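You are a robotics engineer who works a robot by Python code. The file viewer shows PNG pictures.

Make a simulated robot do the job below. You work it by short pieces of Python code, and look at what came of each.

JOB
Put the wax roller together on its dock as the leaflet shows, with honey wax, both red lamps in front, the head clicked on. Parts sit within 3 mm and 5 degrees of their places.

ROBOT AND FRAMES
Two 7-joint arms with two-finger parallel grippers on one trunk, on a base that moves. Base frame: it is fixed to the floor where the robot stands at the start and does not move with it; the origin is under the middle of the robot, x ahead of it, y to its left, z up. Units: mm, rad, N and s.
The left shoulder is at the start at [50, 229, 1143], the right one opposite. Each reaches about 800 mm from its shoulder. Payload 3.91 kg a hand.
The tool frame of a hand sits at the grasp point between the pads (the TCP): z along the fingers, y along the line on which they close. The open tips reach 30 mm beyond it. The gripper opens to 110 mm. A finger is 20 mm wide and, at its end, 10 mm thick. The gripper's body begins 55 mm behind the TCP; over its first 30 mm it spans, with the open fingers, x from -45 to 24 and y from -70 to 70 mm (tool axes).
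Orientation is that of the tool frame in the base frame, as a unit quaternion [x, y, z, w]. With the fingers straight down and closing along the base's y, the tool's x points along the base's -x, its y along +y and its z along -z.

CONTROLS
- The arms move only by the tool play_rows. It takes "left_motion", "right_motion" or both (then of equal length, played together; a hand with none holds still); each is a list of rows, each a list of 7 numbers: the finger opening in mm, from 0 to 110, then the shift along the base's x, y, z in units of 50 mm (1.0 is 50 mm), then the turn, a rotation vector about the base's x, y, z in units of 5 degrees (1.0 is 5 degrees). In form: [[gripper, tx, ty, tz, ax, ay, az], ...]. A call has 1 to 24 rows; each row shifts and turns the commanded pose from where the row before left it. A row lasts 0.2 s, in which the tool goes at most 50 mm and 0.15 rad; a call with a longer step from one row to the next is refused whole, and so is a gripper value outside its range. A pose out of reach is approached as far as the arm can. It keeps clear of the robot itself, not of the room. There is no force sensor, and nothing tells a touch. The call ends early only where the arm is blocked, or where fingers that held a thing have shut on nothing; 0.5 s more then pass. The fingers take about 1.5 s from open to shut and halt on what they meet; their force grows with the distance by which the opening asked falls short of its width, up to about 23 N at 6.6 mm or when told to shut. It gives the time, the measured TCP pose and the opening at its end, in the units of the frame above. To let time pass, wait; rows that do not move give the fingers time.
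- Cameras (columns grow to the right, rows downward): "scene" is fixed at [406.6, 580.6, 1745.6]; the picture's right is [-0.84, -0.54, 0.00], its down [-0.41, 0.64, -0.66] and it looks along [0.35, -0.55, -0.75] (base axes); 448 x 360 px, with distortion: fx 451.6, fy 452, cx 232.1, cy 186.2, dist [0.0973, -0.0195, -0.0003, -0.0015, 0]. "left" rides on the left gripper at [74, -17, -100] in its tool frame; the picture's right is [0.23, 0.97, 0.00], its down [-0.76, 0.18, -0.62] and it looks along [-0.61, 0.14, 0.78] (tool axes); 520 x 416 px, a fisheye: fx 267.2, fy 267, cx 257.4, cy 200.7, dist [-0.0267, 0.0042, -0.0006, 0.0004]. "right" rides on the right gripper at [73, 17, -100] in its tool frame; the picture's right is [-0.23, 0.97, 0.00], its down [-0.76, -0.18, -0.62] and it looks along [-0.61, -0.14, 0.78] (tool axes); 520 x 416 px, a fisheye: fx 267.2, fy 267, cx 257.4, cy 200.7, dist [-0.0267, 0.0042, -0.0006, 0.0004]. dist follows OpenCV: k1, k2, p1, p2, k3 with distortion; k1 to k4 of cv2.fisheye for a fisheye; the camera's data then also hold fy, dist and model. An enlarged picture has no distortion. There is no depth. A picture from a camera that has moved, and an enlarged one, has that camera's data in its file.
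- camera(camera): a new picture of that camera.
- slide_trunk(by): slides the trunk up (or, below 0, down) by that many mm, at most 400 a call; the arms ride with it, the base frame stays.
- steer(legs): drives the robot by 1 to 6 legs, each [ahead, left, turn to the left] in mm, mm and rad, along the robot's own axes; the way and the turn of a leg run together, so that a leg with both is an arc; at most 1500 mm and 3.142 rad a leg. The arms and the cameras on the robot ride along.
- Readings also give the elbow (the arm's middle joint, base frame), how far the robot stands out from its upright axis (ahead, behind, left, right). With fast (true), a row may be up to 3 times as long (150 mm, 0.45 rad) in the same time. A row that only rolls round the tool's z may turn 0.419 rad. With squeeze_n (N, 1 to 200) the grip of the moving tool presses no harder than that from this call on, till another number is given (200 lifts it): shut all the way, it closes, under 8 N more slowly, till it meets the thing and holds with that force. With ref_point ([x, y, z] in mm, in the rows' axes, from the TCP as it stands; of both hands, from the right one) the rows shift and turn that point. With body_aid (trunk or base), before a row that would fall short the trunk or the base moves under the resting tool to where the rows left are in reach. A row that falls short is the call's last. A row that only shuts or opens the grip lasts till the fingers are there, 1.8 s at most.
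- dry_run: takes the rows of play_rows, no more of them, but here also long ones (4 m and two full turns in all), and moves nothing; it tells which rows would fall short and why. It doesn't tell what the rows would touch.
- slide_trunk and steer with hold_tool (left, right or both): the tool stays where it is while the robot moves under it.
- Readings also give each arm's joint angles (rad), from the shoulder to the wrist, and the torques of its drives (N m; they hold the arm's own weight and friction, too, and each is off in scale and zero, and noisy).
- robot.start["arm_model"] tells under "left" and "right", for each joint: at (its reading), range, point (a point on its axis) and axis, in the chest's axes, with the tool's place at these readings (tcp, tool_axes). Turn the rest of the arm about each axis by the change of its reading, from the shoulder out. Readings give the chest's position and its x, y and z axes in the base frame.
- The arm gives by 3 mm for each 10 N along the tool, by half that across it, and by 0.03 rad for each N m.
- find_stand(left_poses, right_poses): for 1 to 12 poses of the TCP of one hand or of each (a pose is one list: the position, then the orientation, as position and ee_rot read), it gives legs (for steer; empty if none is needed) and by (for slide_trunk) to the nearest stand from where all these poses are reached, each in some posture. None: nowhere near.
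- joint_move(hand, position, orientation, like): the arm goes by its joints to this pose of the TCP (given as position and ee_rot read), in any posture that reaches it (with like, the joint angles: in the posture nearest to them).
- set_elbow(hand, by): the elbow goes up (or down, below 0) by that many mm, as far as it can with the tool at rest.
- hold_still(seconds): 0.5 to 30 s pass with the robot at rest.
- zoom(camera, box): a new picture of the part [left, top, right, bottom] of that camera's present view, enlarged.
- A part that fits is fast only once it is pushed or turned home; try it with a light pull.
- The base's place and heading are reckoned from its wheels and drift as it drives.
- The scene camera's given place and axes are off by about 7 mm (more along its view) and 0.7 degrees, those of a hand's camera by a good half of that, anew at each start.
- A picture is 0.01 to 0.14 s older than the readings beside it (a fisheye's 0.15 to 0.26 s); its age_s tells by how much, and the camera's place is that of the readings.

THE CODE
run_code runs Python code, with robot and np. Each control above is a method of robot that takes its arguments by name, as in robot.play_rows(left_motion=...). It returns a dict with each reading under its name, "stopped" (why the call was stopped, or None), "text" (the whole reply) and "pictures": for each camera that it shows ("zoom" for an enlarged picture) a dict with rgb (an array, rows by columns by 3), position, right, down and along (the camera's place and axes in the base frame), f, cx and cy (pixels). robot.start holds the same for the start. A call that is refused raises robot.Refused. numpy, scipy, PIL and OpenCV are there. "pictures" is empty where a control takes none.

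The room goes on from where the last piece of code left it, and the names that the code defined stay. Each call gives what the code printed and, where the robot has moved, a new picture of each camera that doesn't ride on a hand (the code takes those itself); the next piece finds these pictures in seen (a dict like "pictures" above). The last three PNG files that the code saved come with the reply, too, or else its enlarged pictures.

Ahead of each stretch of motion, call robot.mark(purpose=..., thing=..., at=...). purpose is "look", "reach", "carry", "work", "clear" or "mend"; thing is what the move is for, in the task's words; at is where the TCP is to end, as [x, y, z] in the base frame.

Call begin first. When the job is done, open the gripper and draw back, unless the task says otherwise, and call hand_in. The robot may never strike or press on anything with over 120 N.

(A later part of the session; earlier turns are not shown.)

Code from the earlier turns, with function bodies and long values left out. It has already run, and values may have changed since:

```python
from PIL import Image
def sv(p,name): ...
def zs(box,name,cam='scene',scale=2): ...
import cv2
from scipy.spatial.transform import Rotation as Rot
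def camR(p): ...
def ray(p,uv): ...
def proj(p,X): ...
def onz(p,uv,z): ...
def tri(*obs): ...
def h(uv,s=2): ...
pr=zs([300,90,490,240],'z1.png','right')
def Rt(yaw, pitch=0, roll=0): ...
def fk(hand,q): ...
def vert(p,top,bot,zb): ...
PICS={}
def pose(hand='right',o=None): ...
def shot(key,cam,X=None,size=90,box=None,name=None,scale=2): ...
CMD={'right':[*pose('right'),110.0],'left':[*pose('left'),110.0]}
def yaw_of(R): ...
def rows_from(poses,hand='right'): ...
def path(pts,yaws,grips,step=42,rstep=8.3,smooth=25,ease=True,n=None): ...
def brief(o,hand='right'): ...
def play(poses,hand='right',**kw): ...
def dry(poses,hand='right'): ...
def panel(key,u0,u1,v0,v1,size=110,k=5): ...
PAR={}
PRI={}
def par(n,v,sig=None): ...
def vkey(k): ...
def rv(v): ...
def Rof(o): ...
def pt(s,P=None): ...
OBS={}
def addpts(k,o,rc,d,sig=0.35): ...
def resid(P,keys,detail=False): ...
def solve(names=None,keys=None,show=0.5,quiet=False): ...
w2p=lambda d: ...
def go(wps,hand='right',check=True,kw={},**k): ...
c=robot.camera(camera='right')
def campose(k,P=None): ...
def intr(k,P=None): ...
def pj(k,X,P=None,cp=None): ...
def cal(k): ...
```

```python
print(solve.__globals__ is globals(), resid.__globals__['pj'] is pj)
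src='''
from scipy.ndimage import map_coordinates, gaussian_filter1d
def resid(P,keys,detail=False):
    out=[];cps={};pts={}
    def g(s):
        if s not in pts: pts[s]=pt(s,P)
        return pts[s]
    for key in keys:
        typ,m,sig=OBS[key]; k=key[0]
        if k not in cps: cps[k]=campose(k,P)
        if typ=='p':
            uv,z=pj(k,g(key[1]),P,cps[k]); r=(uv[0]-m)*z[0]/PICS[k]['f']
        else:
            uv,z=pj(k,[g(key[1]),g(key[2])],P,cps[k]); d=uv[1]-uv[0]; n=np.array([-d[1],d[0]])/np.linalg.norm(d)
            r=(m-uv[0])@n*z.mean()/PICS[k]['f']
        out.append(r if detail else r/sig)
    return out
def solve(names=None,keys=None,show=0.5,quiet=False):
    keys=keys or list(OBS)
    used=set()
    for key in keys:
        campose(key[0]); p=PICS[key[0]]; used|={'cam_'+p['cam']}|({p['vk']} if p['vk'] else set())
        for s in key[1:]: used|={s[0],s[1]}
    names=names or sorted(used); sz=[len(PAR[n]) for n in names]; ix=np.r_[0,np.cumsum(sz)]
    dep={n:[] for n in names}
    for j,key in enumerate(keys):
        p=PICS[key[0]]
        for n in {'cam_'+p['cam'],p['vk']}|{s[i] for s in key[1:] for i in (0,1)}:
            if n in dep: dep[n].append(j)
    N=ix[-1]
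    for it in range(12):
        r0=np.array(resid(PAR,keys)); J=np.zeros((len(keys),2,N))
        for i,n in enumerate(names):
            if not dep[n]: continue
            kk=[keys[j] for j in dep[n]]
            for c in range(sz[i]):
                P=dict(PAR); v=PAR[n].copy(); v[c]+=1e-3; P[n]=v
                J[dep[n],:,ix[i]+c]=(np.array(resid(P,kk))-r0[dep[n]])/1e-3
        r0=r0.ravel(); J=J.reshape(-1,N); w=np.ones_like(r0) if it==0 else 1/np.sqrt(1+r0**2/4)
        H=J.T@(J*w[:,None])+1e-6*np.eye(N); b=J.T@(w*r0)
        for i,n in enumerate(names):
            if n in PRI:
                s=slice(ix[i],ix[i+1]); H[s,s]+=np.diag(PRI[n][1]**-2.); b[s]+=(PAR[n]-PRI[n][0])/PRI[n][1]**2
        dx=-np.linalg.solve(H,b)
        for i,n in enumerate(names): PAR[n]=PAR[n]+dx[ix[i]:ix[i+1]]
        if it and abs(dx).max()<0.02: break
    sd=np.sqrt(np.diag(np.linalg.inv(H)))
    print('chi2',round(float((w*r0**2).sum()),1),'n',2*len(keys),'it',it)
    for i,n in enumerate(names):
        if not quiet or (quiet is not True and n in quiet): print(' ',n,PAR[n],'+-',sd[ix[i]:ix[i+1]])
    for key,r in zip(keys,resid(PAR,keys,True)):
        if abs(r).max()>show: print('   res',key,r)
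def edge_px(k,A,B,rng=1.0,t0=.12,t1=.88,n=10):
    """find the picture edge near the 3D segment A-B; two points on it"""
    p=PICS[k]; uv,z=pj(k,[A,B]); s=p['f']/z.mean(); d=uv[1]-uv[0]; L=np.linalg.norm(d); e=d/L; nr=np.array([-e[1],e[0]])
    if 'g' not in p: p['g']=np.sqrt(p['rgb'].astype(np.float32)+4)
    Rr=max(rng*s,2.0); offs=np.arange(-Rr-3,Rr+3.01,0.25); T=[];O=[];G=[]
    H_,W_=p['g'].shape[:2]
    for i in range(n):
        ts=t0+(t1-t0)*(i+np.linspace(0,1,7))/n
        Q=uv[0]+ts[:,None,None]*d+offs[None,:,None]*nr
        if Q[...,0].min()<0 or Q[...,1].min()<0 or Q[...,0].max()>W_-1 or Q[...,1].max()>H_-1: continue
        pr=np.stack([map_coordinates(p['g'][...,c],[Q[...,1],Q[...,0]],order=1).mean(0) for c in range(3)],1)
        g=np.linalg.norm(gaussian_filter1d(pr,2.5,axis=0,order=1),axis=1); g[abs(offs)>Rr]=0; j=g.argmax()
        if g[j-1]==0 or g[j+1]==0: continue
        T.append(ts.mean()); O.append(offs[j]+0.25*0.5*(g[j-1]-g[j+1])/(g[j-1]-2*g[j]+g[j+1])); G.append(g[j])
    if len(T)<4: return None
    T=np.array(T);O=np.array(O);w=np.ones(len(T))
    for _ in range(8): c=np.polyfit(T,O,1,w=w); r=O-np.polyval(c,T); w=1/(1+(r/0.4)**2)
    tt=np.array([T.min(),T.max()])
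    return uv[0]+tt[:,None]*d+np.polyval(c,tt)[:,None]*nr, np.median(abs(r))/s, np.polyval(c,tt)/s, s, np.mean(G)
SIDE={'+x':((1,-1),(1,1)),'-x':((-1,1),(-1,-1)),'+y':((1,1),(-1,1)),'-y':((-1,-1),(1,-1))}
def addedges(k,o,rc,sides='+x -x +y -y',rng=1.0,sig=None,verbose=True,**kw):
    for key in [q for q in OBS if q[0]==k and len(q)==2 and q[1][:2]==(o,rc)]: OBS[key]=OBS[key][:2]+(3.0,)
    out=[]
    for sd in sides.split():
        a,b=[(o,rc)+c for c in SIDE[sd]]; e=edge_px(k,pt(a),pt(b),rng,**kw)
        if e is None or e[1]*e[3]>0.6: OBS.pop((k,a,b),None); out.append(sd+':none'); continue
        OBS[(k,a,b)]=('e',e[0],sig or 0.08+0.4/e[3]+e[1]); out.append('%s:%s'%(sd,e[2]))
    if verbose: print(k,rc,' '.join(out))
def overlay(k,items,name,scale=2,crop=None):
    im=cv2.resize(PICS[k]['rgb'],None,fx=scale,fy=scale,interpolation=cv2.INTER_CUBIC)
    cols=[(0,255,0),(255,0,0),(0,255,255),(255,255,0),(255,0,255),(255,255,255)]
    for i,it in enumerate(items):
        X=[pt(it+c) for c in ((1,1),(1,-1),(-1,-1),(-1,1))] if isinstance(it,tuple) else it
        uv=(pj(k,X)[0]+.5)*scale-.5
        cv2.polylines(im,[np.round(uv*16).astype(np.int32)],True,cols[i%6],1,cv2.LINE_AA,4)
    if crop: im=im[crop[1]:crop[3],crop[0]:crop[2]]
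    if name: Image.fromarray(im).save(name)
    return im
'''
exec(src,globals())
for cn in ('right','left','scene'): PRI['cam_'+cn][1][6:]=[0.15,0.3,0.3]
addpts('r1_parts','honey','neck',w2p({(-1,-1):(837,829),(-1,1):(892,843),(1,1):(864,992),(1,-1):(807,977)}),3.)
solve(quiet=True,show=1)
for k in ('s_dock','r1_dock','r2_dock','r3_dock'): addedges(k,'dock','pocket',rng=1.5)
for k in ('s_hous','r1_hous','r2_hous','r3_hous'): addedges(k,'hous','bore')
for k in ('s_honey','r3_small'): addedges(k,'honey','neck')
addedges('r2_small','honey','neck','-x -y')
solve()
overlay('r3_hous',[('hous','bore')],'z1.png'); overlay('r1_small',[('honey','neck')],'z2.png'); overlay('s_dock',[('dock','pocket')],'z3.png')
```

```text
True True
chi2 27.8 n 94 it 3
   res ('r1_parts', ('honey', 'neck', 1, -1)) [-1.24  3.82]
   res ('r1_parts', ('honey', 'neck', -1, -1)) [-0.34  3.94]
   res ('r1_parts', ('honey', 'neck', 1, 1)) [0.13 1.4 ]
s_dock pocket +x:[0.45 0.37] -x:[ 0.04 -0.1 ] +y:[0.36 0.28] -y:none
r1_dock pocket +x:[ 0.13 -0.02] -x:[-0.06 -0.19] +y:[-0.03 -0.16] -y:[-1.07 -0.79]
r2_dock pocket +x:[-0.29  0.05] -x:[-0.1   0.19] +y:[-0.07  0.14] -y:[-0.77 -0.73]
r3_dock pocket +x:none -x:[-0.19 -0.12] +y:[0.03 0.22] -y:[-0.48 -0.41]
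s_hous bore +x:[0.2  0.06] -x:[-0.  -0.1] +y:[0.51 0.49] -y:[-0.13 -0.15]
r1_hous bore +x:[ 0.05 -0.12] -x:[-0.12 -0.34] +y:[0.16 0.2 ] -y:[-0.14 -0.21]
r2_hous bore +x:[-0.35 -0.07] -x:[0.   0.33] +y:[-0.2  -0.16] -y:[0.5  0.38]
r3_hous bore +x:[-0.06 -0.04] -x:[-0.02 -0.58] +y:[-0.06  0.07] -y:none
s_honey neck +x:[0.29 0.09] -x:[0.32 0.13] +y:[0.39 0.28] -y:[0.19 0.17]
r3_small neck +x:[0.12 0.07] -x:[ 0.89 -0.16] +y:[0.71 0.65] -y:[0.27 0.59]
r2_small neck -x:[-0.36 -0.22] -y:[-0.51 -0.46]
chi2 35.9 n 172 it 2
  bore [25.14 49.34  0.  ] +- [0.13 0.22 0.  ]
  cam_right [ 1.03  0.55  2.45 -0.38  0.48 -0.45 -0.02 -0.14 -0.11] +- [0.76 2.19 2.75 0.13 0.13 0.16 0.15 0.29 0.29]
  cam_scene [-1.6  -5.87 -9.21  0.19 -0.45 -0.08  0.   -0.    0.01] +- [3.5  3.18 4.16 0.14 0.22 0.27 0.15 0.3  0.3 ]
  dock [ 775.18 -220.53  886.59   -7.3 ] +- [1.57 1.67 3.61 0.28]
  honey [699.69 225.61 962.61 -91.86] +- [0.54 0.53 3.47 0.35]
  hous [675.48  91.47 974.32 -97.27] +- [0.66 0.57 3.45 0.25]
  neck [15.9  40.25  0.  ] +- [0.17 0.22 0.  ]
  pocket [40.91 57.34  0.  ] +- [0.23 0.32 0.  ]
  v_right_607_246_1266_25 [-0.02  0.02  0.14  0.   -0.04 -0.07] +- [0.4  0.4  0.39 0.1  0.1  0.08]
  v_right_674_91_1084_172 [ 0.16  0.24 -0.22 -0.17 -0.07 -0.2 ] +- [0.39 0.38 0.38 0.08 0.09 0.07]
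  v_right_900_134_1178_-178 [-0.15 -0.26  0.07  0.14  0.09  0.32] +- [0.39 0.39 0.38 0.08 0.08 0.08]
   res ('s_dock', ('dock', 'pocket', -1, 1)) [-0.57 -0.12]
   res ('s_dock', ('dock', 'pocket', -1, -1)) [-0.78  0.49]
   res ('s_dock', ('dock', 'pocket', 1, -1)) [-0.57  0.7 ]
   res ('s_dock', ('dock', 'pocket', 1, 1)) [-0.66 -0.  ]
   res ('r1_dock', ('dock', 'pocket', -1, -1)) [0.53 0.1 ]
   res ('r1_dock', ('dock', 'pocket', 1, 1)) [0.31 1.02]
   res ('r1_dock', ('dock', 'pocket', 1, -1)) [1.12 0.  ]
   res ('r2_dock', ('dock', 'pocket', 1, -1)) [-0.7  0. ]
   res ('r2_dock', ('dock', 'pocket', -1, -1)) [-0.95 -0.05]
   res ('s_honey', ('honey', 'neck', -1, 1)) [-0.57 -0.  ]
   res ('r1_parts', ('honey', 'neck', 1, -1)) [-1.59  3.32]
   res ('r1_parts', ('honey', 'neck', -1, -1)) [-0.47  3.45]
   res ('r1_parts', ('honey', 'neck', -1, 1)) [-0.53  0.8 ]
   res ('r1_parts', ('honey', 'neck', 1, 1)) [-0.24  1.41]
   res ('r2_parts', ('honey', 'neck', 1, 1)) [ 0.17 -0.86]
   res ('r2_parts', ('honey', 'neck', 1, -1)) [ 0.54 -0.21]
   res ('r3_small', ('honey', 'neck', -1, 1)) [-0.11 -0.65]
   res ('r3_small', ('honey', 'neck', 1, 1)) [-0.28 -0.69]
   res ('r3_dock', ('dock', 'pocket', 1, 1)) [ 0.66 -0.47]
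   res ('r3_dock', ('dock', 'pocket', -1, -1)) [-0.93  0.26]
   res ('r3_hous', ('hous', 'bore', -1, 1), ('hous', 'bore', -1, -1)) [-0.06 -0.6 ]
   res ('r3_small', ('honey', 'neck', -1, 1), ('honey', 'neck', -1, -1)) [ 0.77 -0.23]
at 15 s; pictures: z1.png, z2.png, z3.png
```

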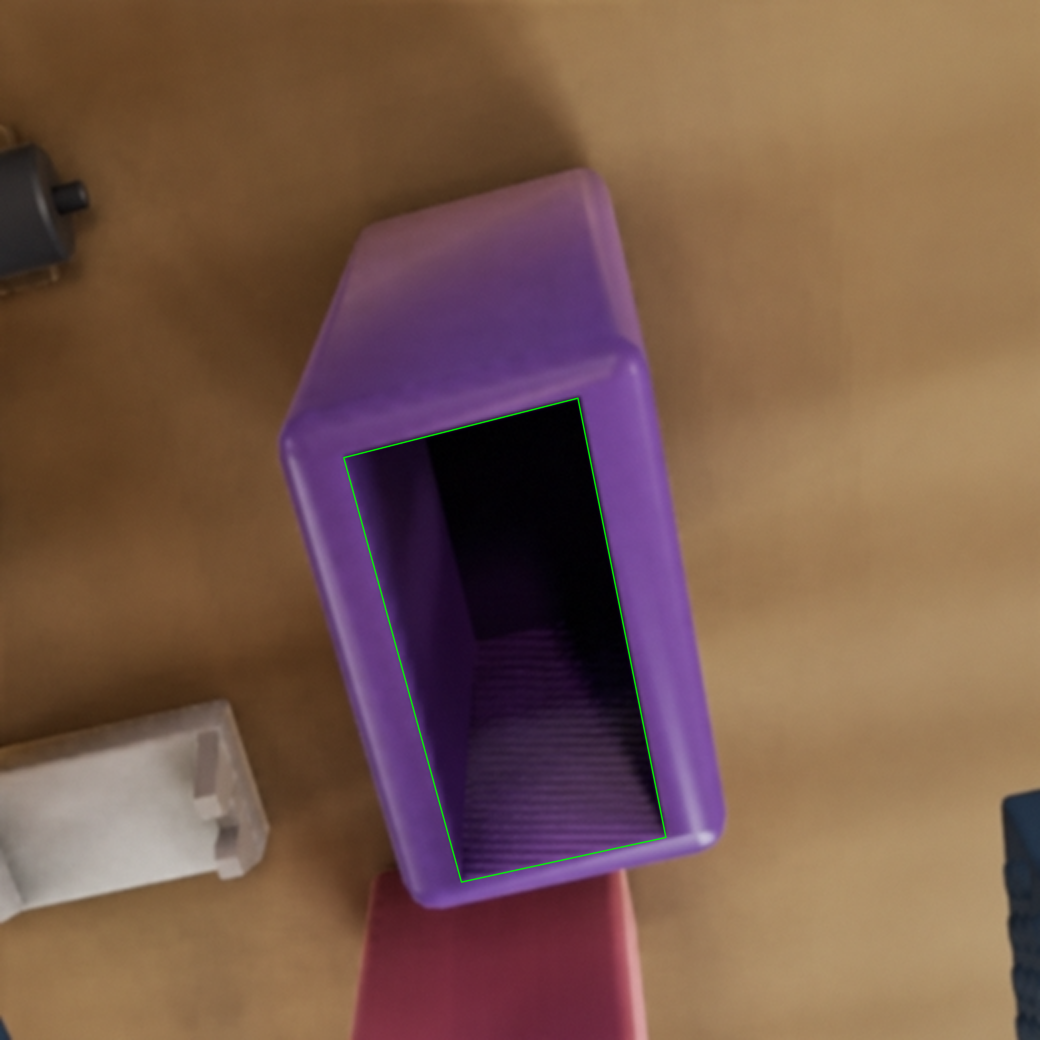

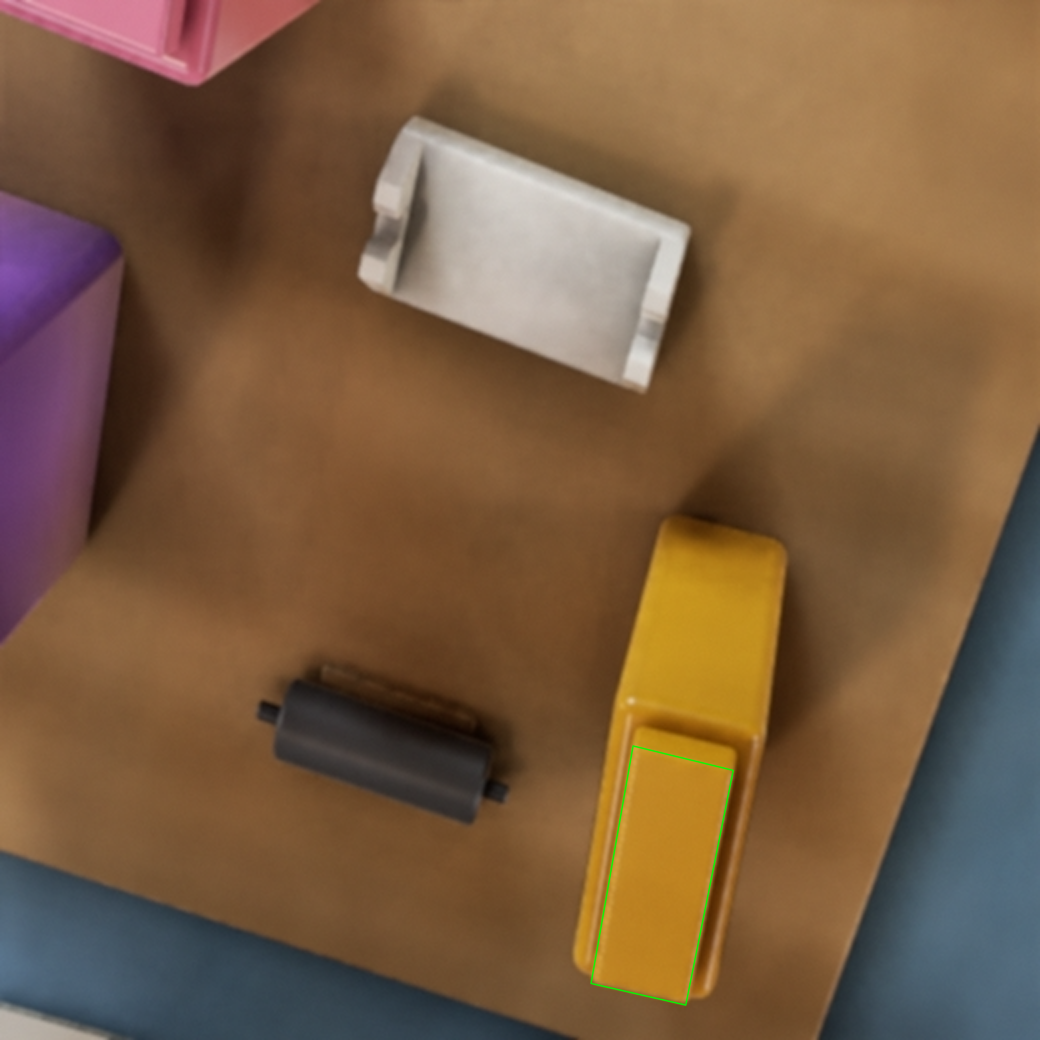

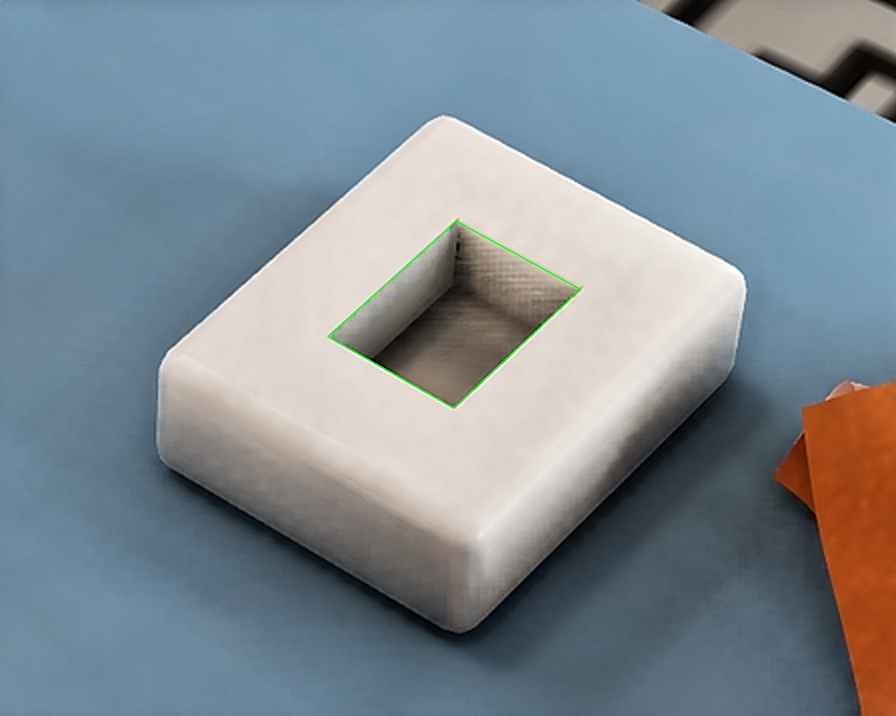

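```python
t,R=pose()
shot('r3_fa','right',X=t+R.apply([0,-37,28]),size=70,name='z1.png')
shot('r3_fb','right',X=t+R.apply([0,37,28]),size=70,name='z2.png')
for k,s in (('r3_fa',-1),('r3_fb',1)):
    X=[t+R.apply([x,s*37.3,z]) for x,z in ((10,30),(-10,30),(-10,0),(10,0))]
    overlay(k,[X],'z1.png' if s<0 else 'z2.png')
```

```text
at 15 s; pictures: z1.png, z2.png
```

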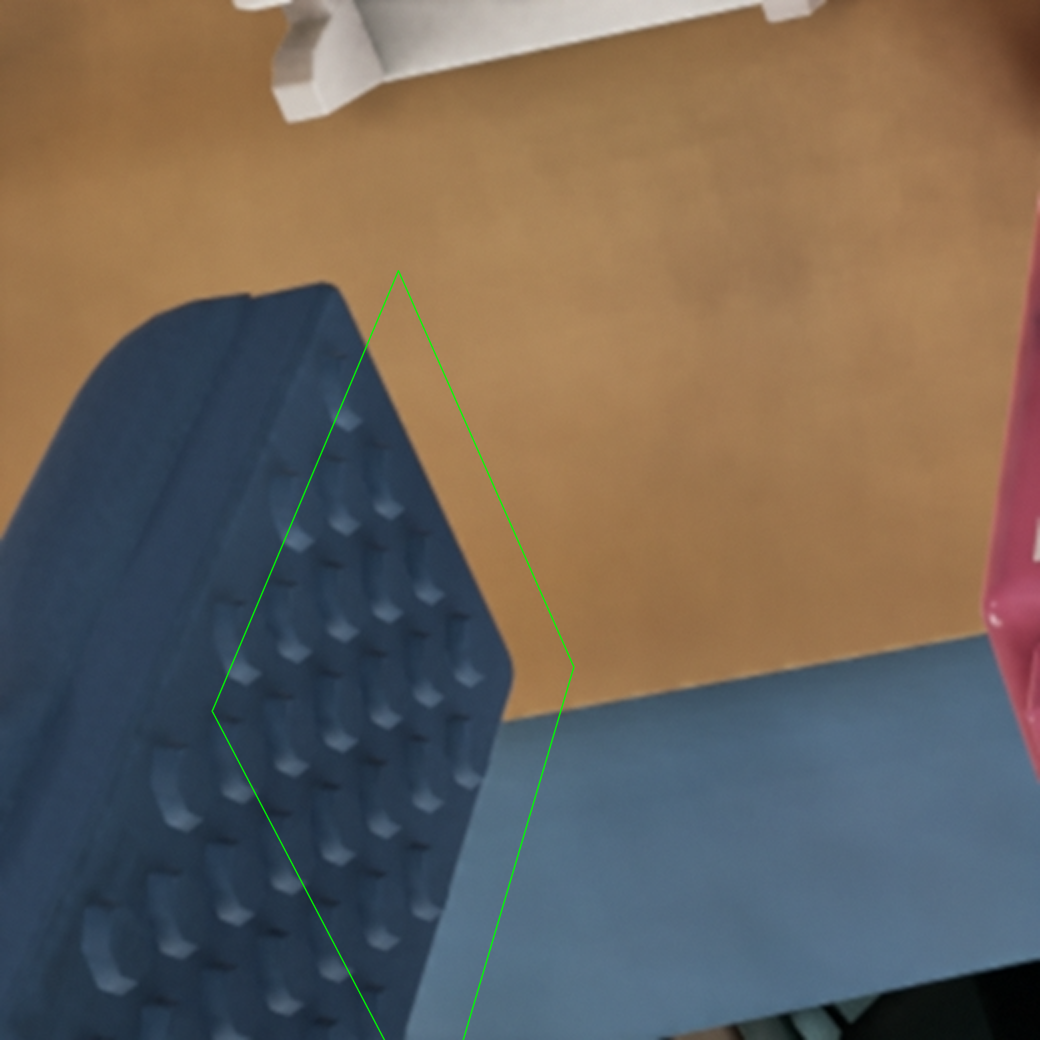

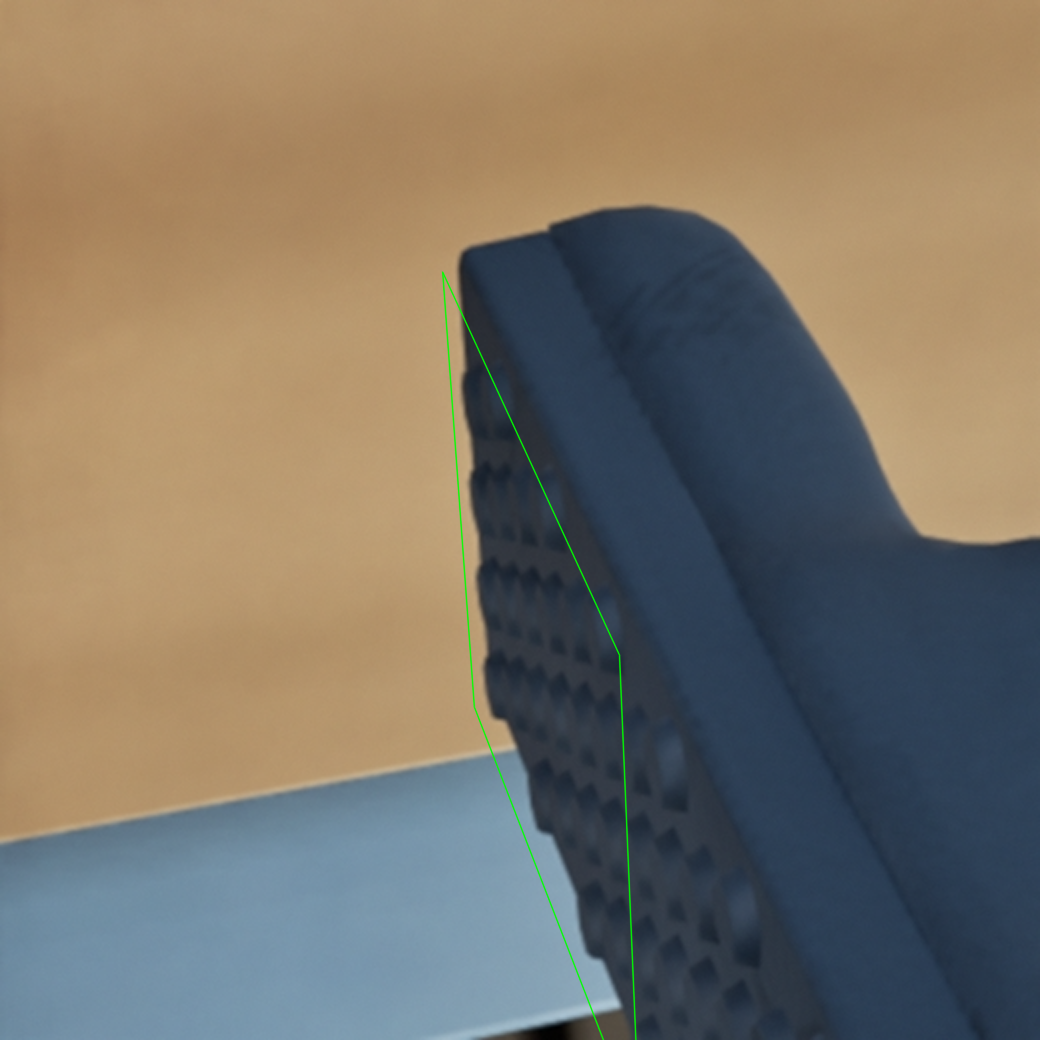

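```python
def pt(s,P=None):
    P=P or PAR; o=P[s[0]]; d=P[s[1]]
    if s[1]=='fing': return o[:3]+np.array([s[2]*d[0]/2,s[3]/2+np.sign(s[3])*d[1],0])
    return o[:3]+Rof(o)@np.array([s[2]*d[0]/2,s[3]*d[1]/2,d[2]])
par('tip',[0,0,30,0],[.2,.1,.4,.001]); par('fing',[20,1],[1,1])
def mount():
    seen_={}
    for k,p in PICS.items():
        if p['cam']=='right' and not k.startswith('T_'):
            t,R=p['tool']; seen_[tuple(t)]=(R.inv().apply(p['position']-t),R.inv().as_matrix()@camR(p))
    return np.mean([v[0] for v in seen_.values()],0),Rot.from_matrix([v[1] for v in seen_.values()]).mean().as_matrix()
pp=dict(pr); pp['cam']='right'; pp['tool']=pose('right',robot.start); PICS['r0_f']=pp
def toolpic(k):
    mt,mR=mount(); p=dict(PICS[k]); p.update(position=mt,Rm=mR,vk=None,right=mR[:,0],down=mR[:,1],along=mR[:,2]); PICS['T_'+k]=p; return 'T_'+k
print(mount())
addpts(toolpic('r3_fa'),'tip','fing',{(1,-74.6):(336,279),(-1,-74.6):(517,668)},.25)
addpts(toolpic('r3_fb'),'tip','fing',{(1,74.6):(458,251)},.25)
addpts(toolpic('r0_f'),'tip','fing',{(1,110.1):(195,443),(-1,110.1):(195,554)},.4)
solve(quiet=['cam_right','hous','dock','fing','tip'],show=1.5)
ims=[]
for k,s in (('lf1',-1),('lf2',-1),('r0_f',1),('r3_fa',-1)):
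    kk=toolpic(k); op=74.6 if k=='r3_fa' else 110.1
    A=pt(('tip','fing',1,s*op)); B=pt(('tip','fing',-1,s*op)); uv=(pj(kk,[A,B])[0]+.5)*2-.5; print(k,uv)
    u,v=np.clip(uv.mean(0).astype(int),250,790)
    ims.append(overlay(kk,[[A,B,B-[0,0,30],A-[0,0,30]]],None,crop=[u-250,v-250,u+250,v+250])); print(u-250,v-250)
Image.fromarray(np.vstack([np.hstack(ims[:2]),np.hstack(ims[2:])])).save('z1.png')
```

```text
(array([  74.24,   16.78, -101.17]), array([[-0.23, -0.76, -0.61],
       [ 0.97, -0.18, -0.14],
       [ 0.  , -0.62,  0.78]]))
chi2 37.6 n 182 it 2
  cam_right [ 1.44  0.42  4.06 -0.34  0.32 -0.24 -0.03 -0.25 -0.08] +- [0.33 0.46 1.33 0.12 0.1  0.11 0.14 0.27 0.29]
  dock [ 773.22 -220.71  885.27   -7.55] +- [1.04 1.28 1.52 0.24]
  fing [19.65  1.26] +- [0.33 0.39]
  hous [674.99  91.73 973.24 -97.5 ] +- [0.5  0.47 1.11 0.2 ]
  tip [ 0.01  0.01 29.98  0.  ] +- [0.2 0.1 0.4 0. ]
   res ('r1_parts', ('honey', 'neck', 1, -1)) [-1.68  3.33]
   res ('r1_parts', ('honey', 'neck', -1, -1)) [-0.56  3.45]
lf1 [[ 386.73  935.97]
 [ 489.01 1123.04]]
187 540
lf2 [[1046.56  861.07]
 [1142.44 1036.44]]
540 540
r0_f [[195.27 444.39]
 [193.26 556.19]]
0 250
r3_fa [[335.75 273.73]
 [515.38 666.18]]
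175 219
at 15 s; pictures: z1.png
```

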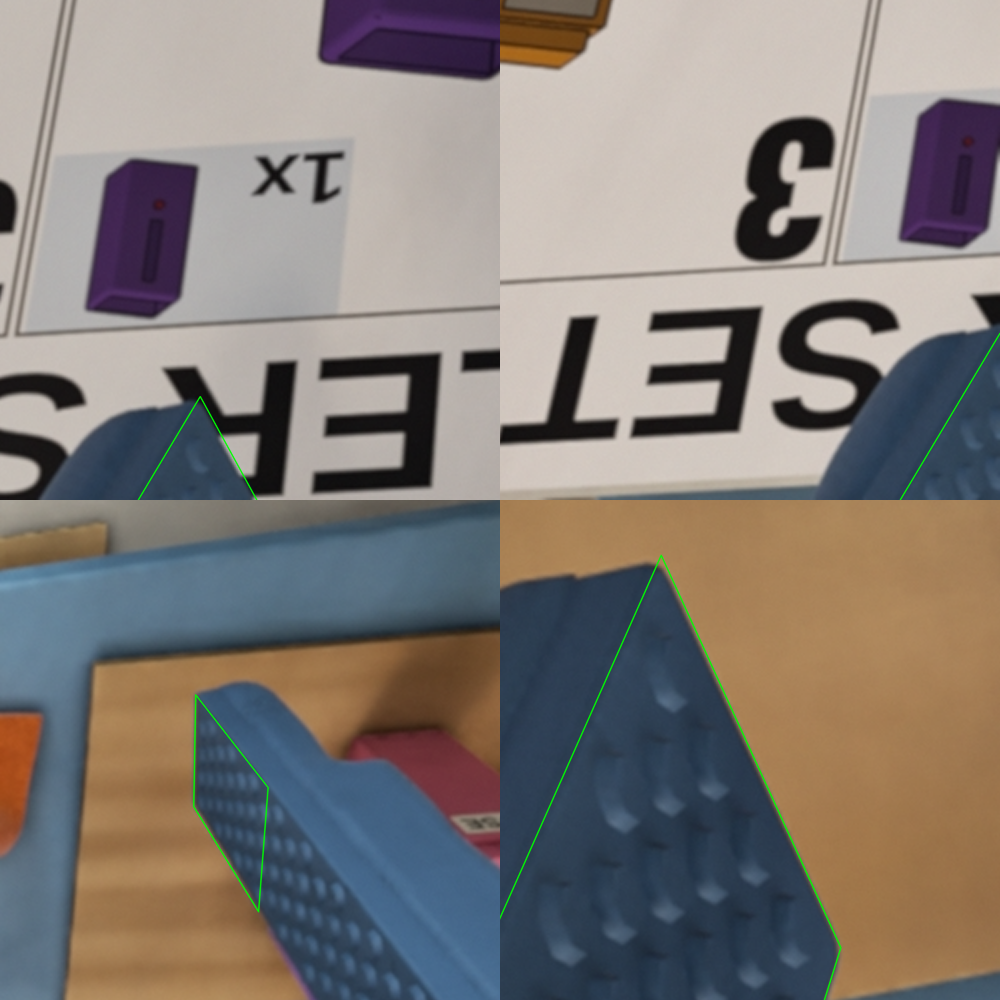

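```python
GY=-187.5
robot.mark(purpose='reach',thing='purple heater body of the wax roller',at=[675,91.7,962])
go([([675,91.7,962],GY,54)],step=35)
shot('r4_hous','right',X=[675,92,968],size=170)
shot('r4_small','right',X=[675,175,860],size=150,name='z2.png')
overlay('r4_hous',[('hous','bore')],'z1.png')
for k,o_,sx,sy,uv in (('s_hous','hous',-1,-1,(430,672)),):
    C=PAR[o_][:3]+Rof(PAR[o_])@np.array([sx*18,sy*27,0]); o,d=ray(cal(k),h(uv)); t=((C-o)[:2]@d[:2])/(d[:2]@d[:2]); print('bottom',o+d*t,C)
print('head bottom corner',tri((cal('s_head'),h((376,585))),(cal('r1_small'),h((691,227)))))
print('board corner',tri((cal('s_leaf'),h((517,518))),(cal('r3_small'),h((4,17)))))
```

```text
5 rows
t 17.0 pos [672.   91.1 962.5] err [-3.  -0.6  0.5] roterr(deg) [-0.01 -0.11  0.16] open 52.7 stop None
   q [1.812, 1.094, -2.135, 2.023, -1.63, 1.208, 1.468] tau [6.15, -0.68, 5.52, -0.16, -0.08, 0.04, 0.11] elbow [589.9, -175.4, 1259.7] chest [193.5, 187.6, 1231.6]
bottom [650.73 113.18 847.66] [650.57 113.1  973.24]
head bottom corner (array([627.18, 212.32, 848.95]), [0.0, 0.0])
board corner (array([793.23, 259.24, 844.75]), [0.1, 0.1])
at 17 s; pictures: scene, z2.png, z1.png
```

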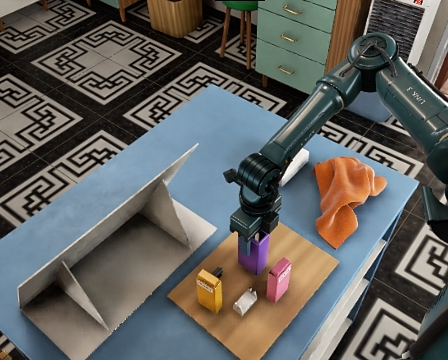

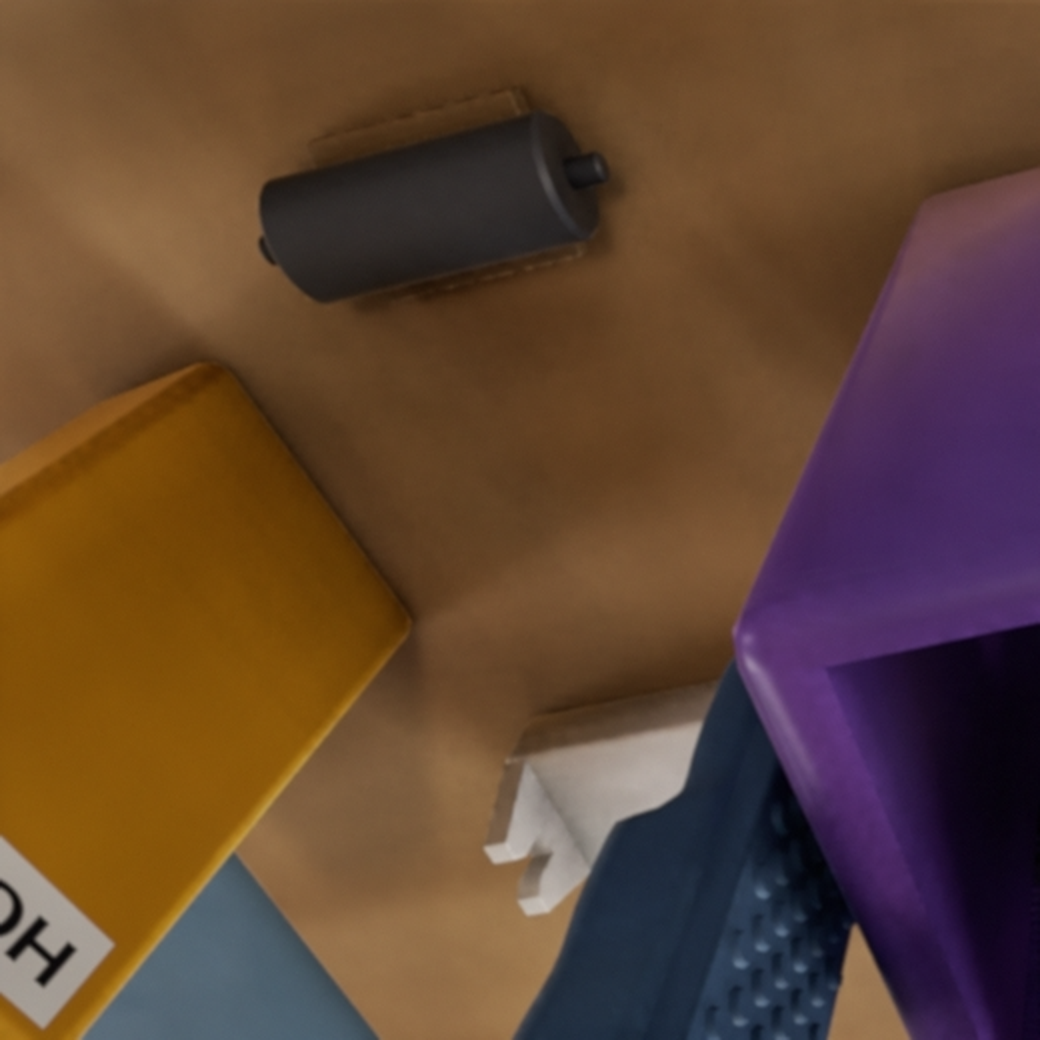

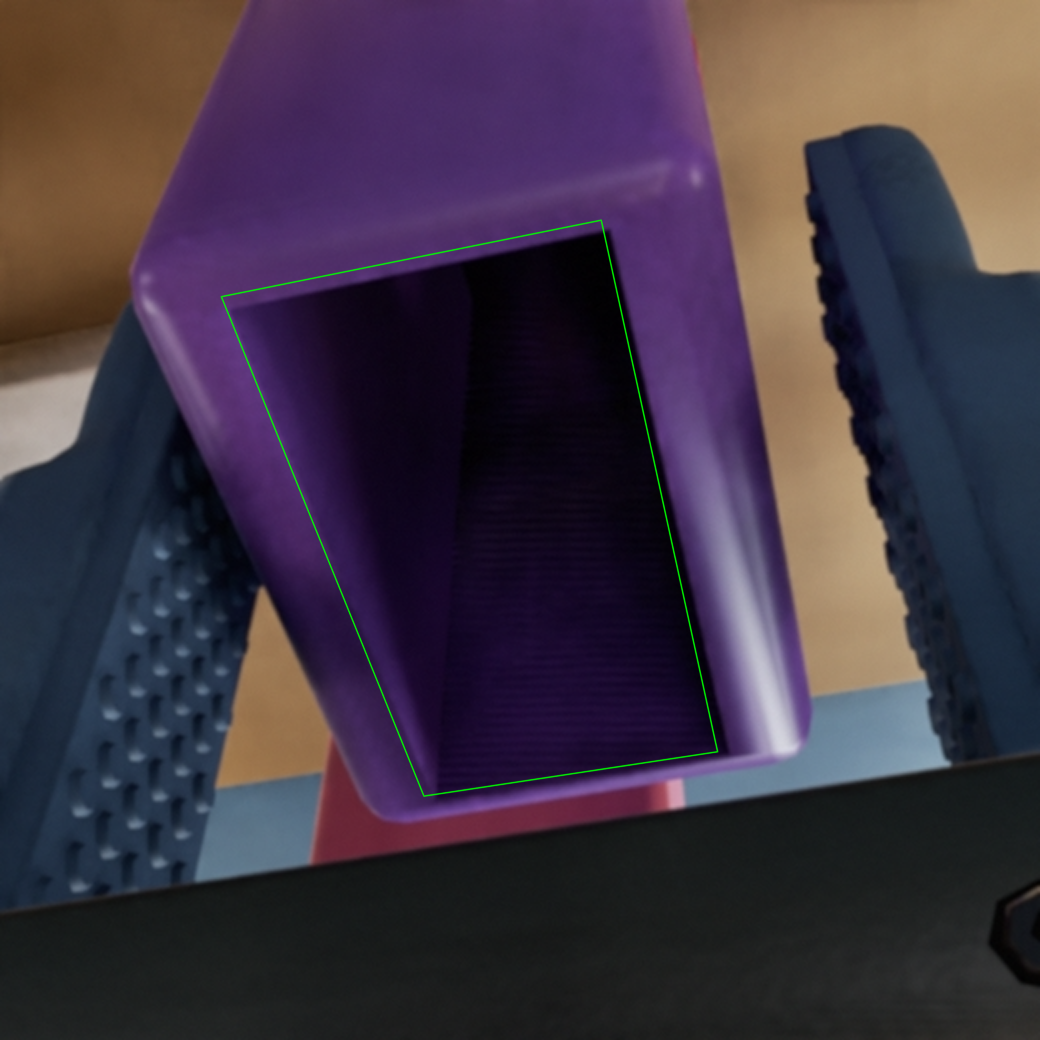

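```python
MT,MR=mount()
def tool_from(k):
    """tool pose that goes with the fitted camera pose of picture k"""
    p=PICS[k]; campose(k); w=PAR[p['vk']]; t=np.array(p['position'])+w[:3]; R=rv(w[3:])@p['Rm']; Rt_=R@MR.T
    return t-Rt_@MT,Rt_
for n in PRI:
    if n.startswith('v_'): PRI[n][1][:]=[.6,.6,.6,.13,.13,.13]
def vkey(k):
    p=PICS[k]
    if p['cam']=='scene': return None
    n='v_%s_%s'%(p['cam'],'_'.join('%.0f'%v for v in p['tool'][0]))+'_%.0f'%yaw_of(p['tool'][1])+p.get('tag','')
    if n not in PAR: par(n,[0]*6,[.6,.6,.6,.13,.13,.13])
    return n
for key in [q for q in OBS if q[0]=='r1_parts' and q[1][0]=='honey']: OBS.pop(key)
addedges('r1_small','honey','neck','+x -x +y',rng=.8)
addpts('r4_hous','hous','bore',w2p({(1,1):(232,308),(1,-1):(610,229),(-1,-1):(729,754),(-1,1):(436,799)}),.2)
solve(quiet=True,show=2)
addedges('r4_hous','hous','bore',rng=.6)
solve(show=1.5)
t,Rm=tool_from('r4_hous'); print('tool',t,yaw_of(Rot.from_matrix(Rm)),'hous in tool',Rm.T@(PAR['hous'][:3]-t))
```

```text
r1_small neck +x:none -x:[0.5  0.39] +y:[-0.16 -0.19]
chi2 35.8 n 186 it 2
r4_hous bore +x:[ 0.05 -0.18] -x:[0.38 0.2 ] +y:[-0.1  -0.16] -y:[0.22 0.21]
chi2 36.0 n 194 it 2
  bore [25.14 49.21  0.  ] +- [0.11 0.19 0.  ]
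  cam_right [ 1.58  0.33  4.   -0.38  0.28 -0.16 -0.01 -0.14 -0.08] +- [0.36 0.48 1.29 0.13 0.12 0.11 0.14 0.27 0.29]
  cam_scene [-5.66 -6.11 -7.88  0.11 -0.14  0.07  0.   -0.01  0.01] +- [2.92 2.19 3.17 0.13 0.18 0.2  0.15 0.3  0.3 ]
  dock [ 772.5  -221.38  884.86   -7.57] +- [1.12 1.27 1.64 0.24]
  fing [19.62  1.28] +- [0.33 0.38]
  honey [699.41 225.54 961.71 -92.08] +- [0.58 0.51 1.18 0.29]
  hous [674.56  91.62 973.42 -97.44] +- [0.55 0.47 1.14 0.19]
  neck [15.96 40.2   0.  ] +- [0.17 0.19 0.  ]
  pocket [40.94 57.45  0.  ] +- [0.22 0.3  0.  ]
  tip [ 0.01  0.   29.98  0.  ] +- [0.2 0.1 0.4 0. ]
  v_right_607_246_1266_25 [-0.1   0.1  -0.03 -0.02 -0.   -0.08] +- [0.58 0.52 0.51 0.11 0.11 0.09]
  v_right_672_91_962_173 [ 0.29  0.21 -0.14  0.01  0.01 -0.1 ] +- [0.46 0.45 0.5  0.13 0.12 0.12]
  v_right_674_91_1084_172 [ 0.    0.39 -0.05 -0.16 -0.04 -0.15] +- [0.47 0.42 0.43 0.09 0.11 0.08]
  v_right_900_134_1178_-178 [-0.22 -0.7   0.19  0.14  0.11  0.46] +- [0.54 0.53 0.51 0.09 0.1  0.09]
tool [672.01  91.11 961.  ] 172.62369438914445 hous in tool [  2.5   -0.84 -12.41]
at 17 s; pictures: none, as the robot has not moved
```

```python
def nudge(d,g=None,rot=(0,0,0),n=1,**kw):
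    p,R,g0=CMD['right']; g=g0 if g is None else g
    return [(p+np.array(d,float)*(i+1)/n,Rot.from_rotvec(np.array(rot,float)*(i+1)/n,degrees=True)*R,g) for i in range(n)]
P=nudge([2.3,0.5,0],44); P.append((P[-1][0],P[-1][1],0.0))
play(P)
shot('r5_hous','right',X=[675,92,968],size=170)
overlay('r5_hous',[('hous','bore')],'z1.png')
shot('s5','scene',X=[675,92,915],size=75,name='z2.png')
```

```text
t 18.0 pos [675.3  92.2 962. ] err [-2.  0.  0.] roterr(deg) [-0.01 -0.11  0.16] open 39.9 stop None
   q [1.808, 1.087, -2.131, 2.009, -1.623, 1.208, 1.459] tau [5.72, -0.03, 5.48, -0.3, -0.2, 0.02, 0.12] elbow [587.9, -176.7, 1259.4] chest [193.7, 187.6, 1231.6]
at 18 s; pictures: scene, z1.png, z2.png
```

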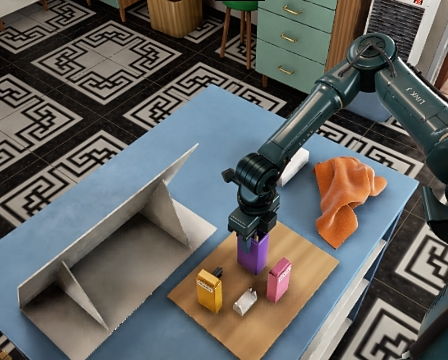

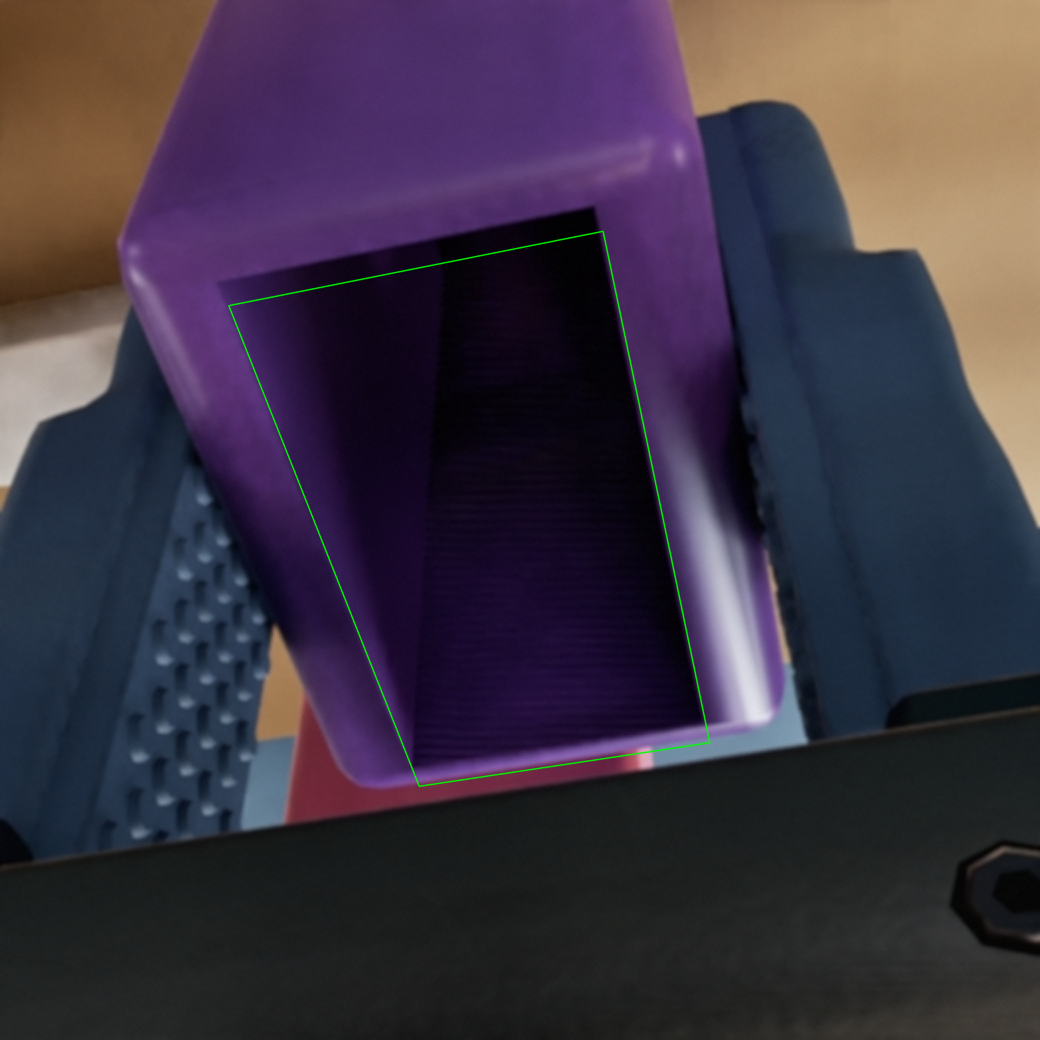

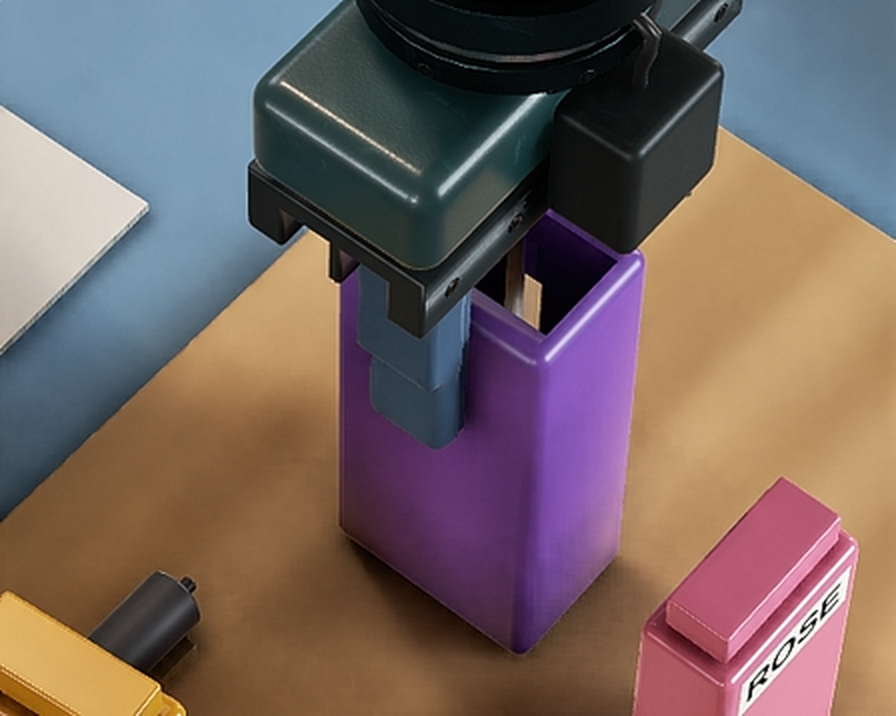

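```python
shot('r5_bot','right',box=[170,0,350,150],name='z3.png')
shot('r5_small','right',X=[690,185,860],size=150)
def edge_tri(k1,a,b,k2,uv):
    best=[]
    for t in np.linspace(-.2,1.2,281):
        X,e=tri((cal(k1),np.array(h(a))*(1-t)+np.array(h(b))*t),(cal(k2),h(uv))); best.append((e[0],X))
    return min(best,key=lambda a:a[0])
e,X=edge_tri('s_leaf',(612,43),(64,487),'r2_parts',(1000,258)); print('leaflet top',X,e); LC=onz(cal('s_leaf'),h((612,43)),X[2]); print('corner',LC,onz(cal('s_leaf'),h((64,487)),X[2]))
print('towel corner',tri((cal('r1_dock'),h((322,241))),(cal('r2_dock'),h((400,997)))))
DY=GY+90+(PAR['dock'][3]-(PAR['hous'][3]+90)); print(DY)
W=[([677,92,1040],GY,0),([680,-40,1070],GY+35,0),([773.5,-221,1062],DY,0),([773.5,-221,1022],DY,0)]
go(W,check='only')
```

```text
leaflet top [ 847.79   85.69 1106.19] 0.4
corner [ 843.47   45.55 1106.19] [ 888.63  463.01 1106.19]
towel corner (array([ 678.53, -234.58,  888.35]), [0.1, 0.1])
-97.63738191936969
15 rows
every row is in reach
at 18 s; pictures: scene, z3.png
```

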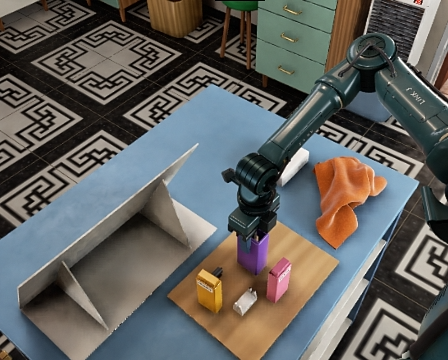

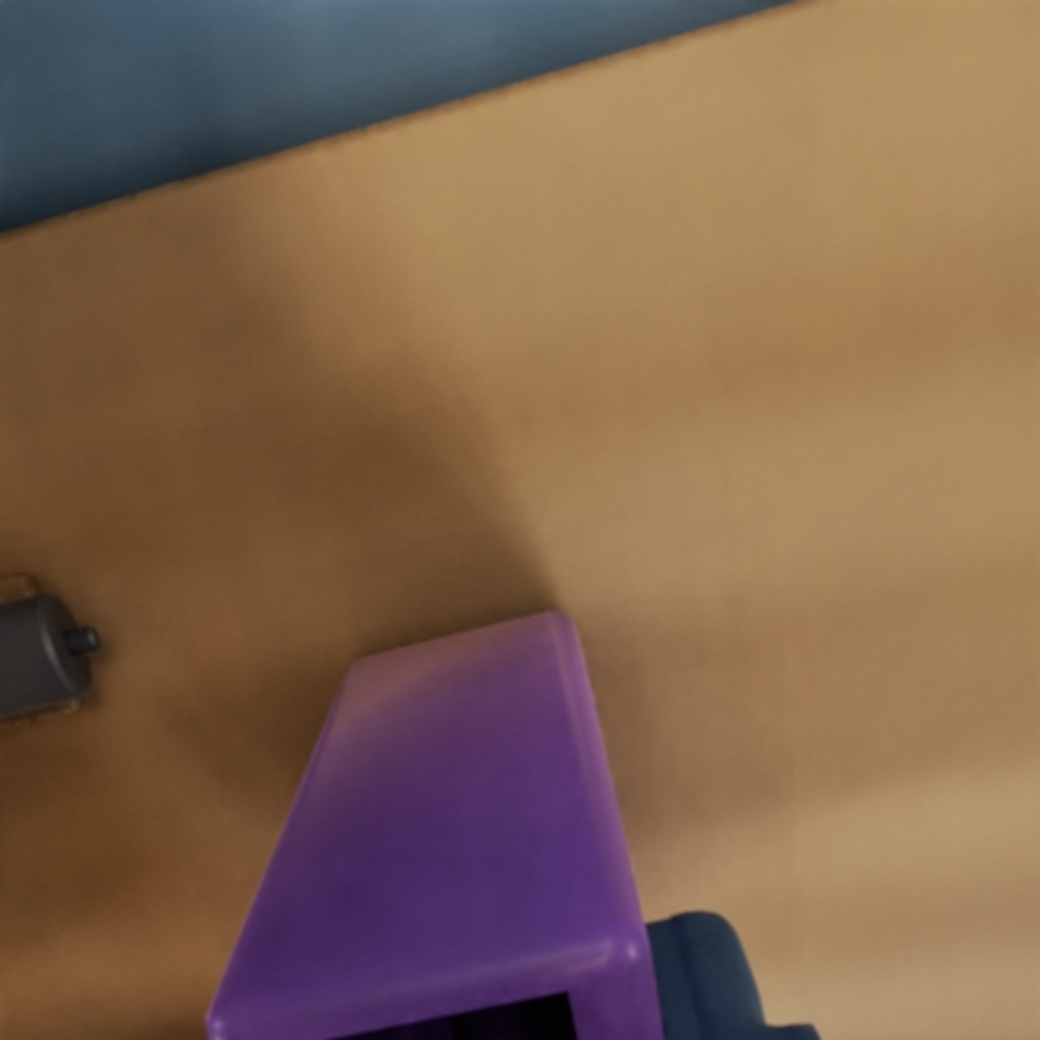

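```python
robot.mark(purpose='carry',thing='purple heater body onto its dock',at=[772.5,-221.4,972])
W=[([677,92,1040],GY,0),([685,-40,1065],GY+35,0),([774,-221,1055],DY,0),([774,-221,1013],DY,0)]
go(W)
shot('r6_bot','right',box=[185,20,335,150],name='z1.png')
shot('r6_top','right',X=pose()[0]+[0,0,6],size=170,name='z3.png')
shot('s6','scene',X=[772,-221,950],size=80,name='z2.png')
```

```text
15 rows
t 21.5 pos [ 774.1 -221.3 1011.8] err [ 0.1 -0.3 -1.2] roterr(deg) [ 0.25  0.06 -0.23] open 39.9 stop None
   q [1.838, 1.585, -1.932, 1.393, -1.553, 1.477, -1.194] tau [3.07, -2.82, 6.35, -0.72, 0.01, -0.06, 0.11] elbow [477.7, -273.2, 1228.7] chest [193.7, 187.6, 1231.6]
at 21 s; pictures: scene, z1.png, z3.png, z2.png
```

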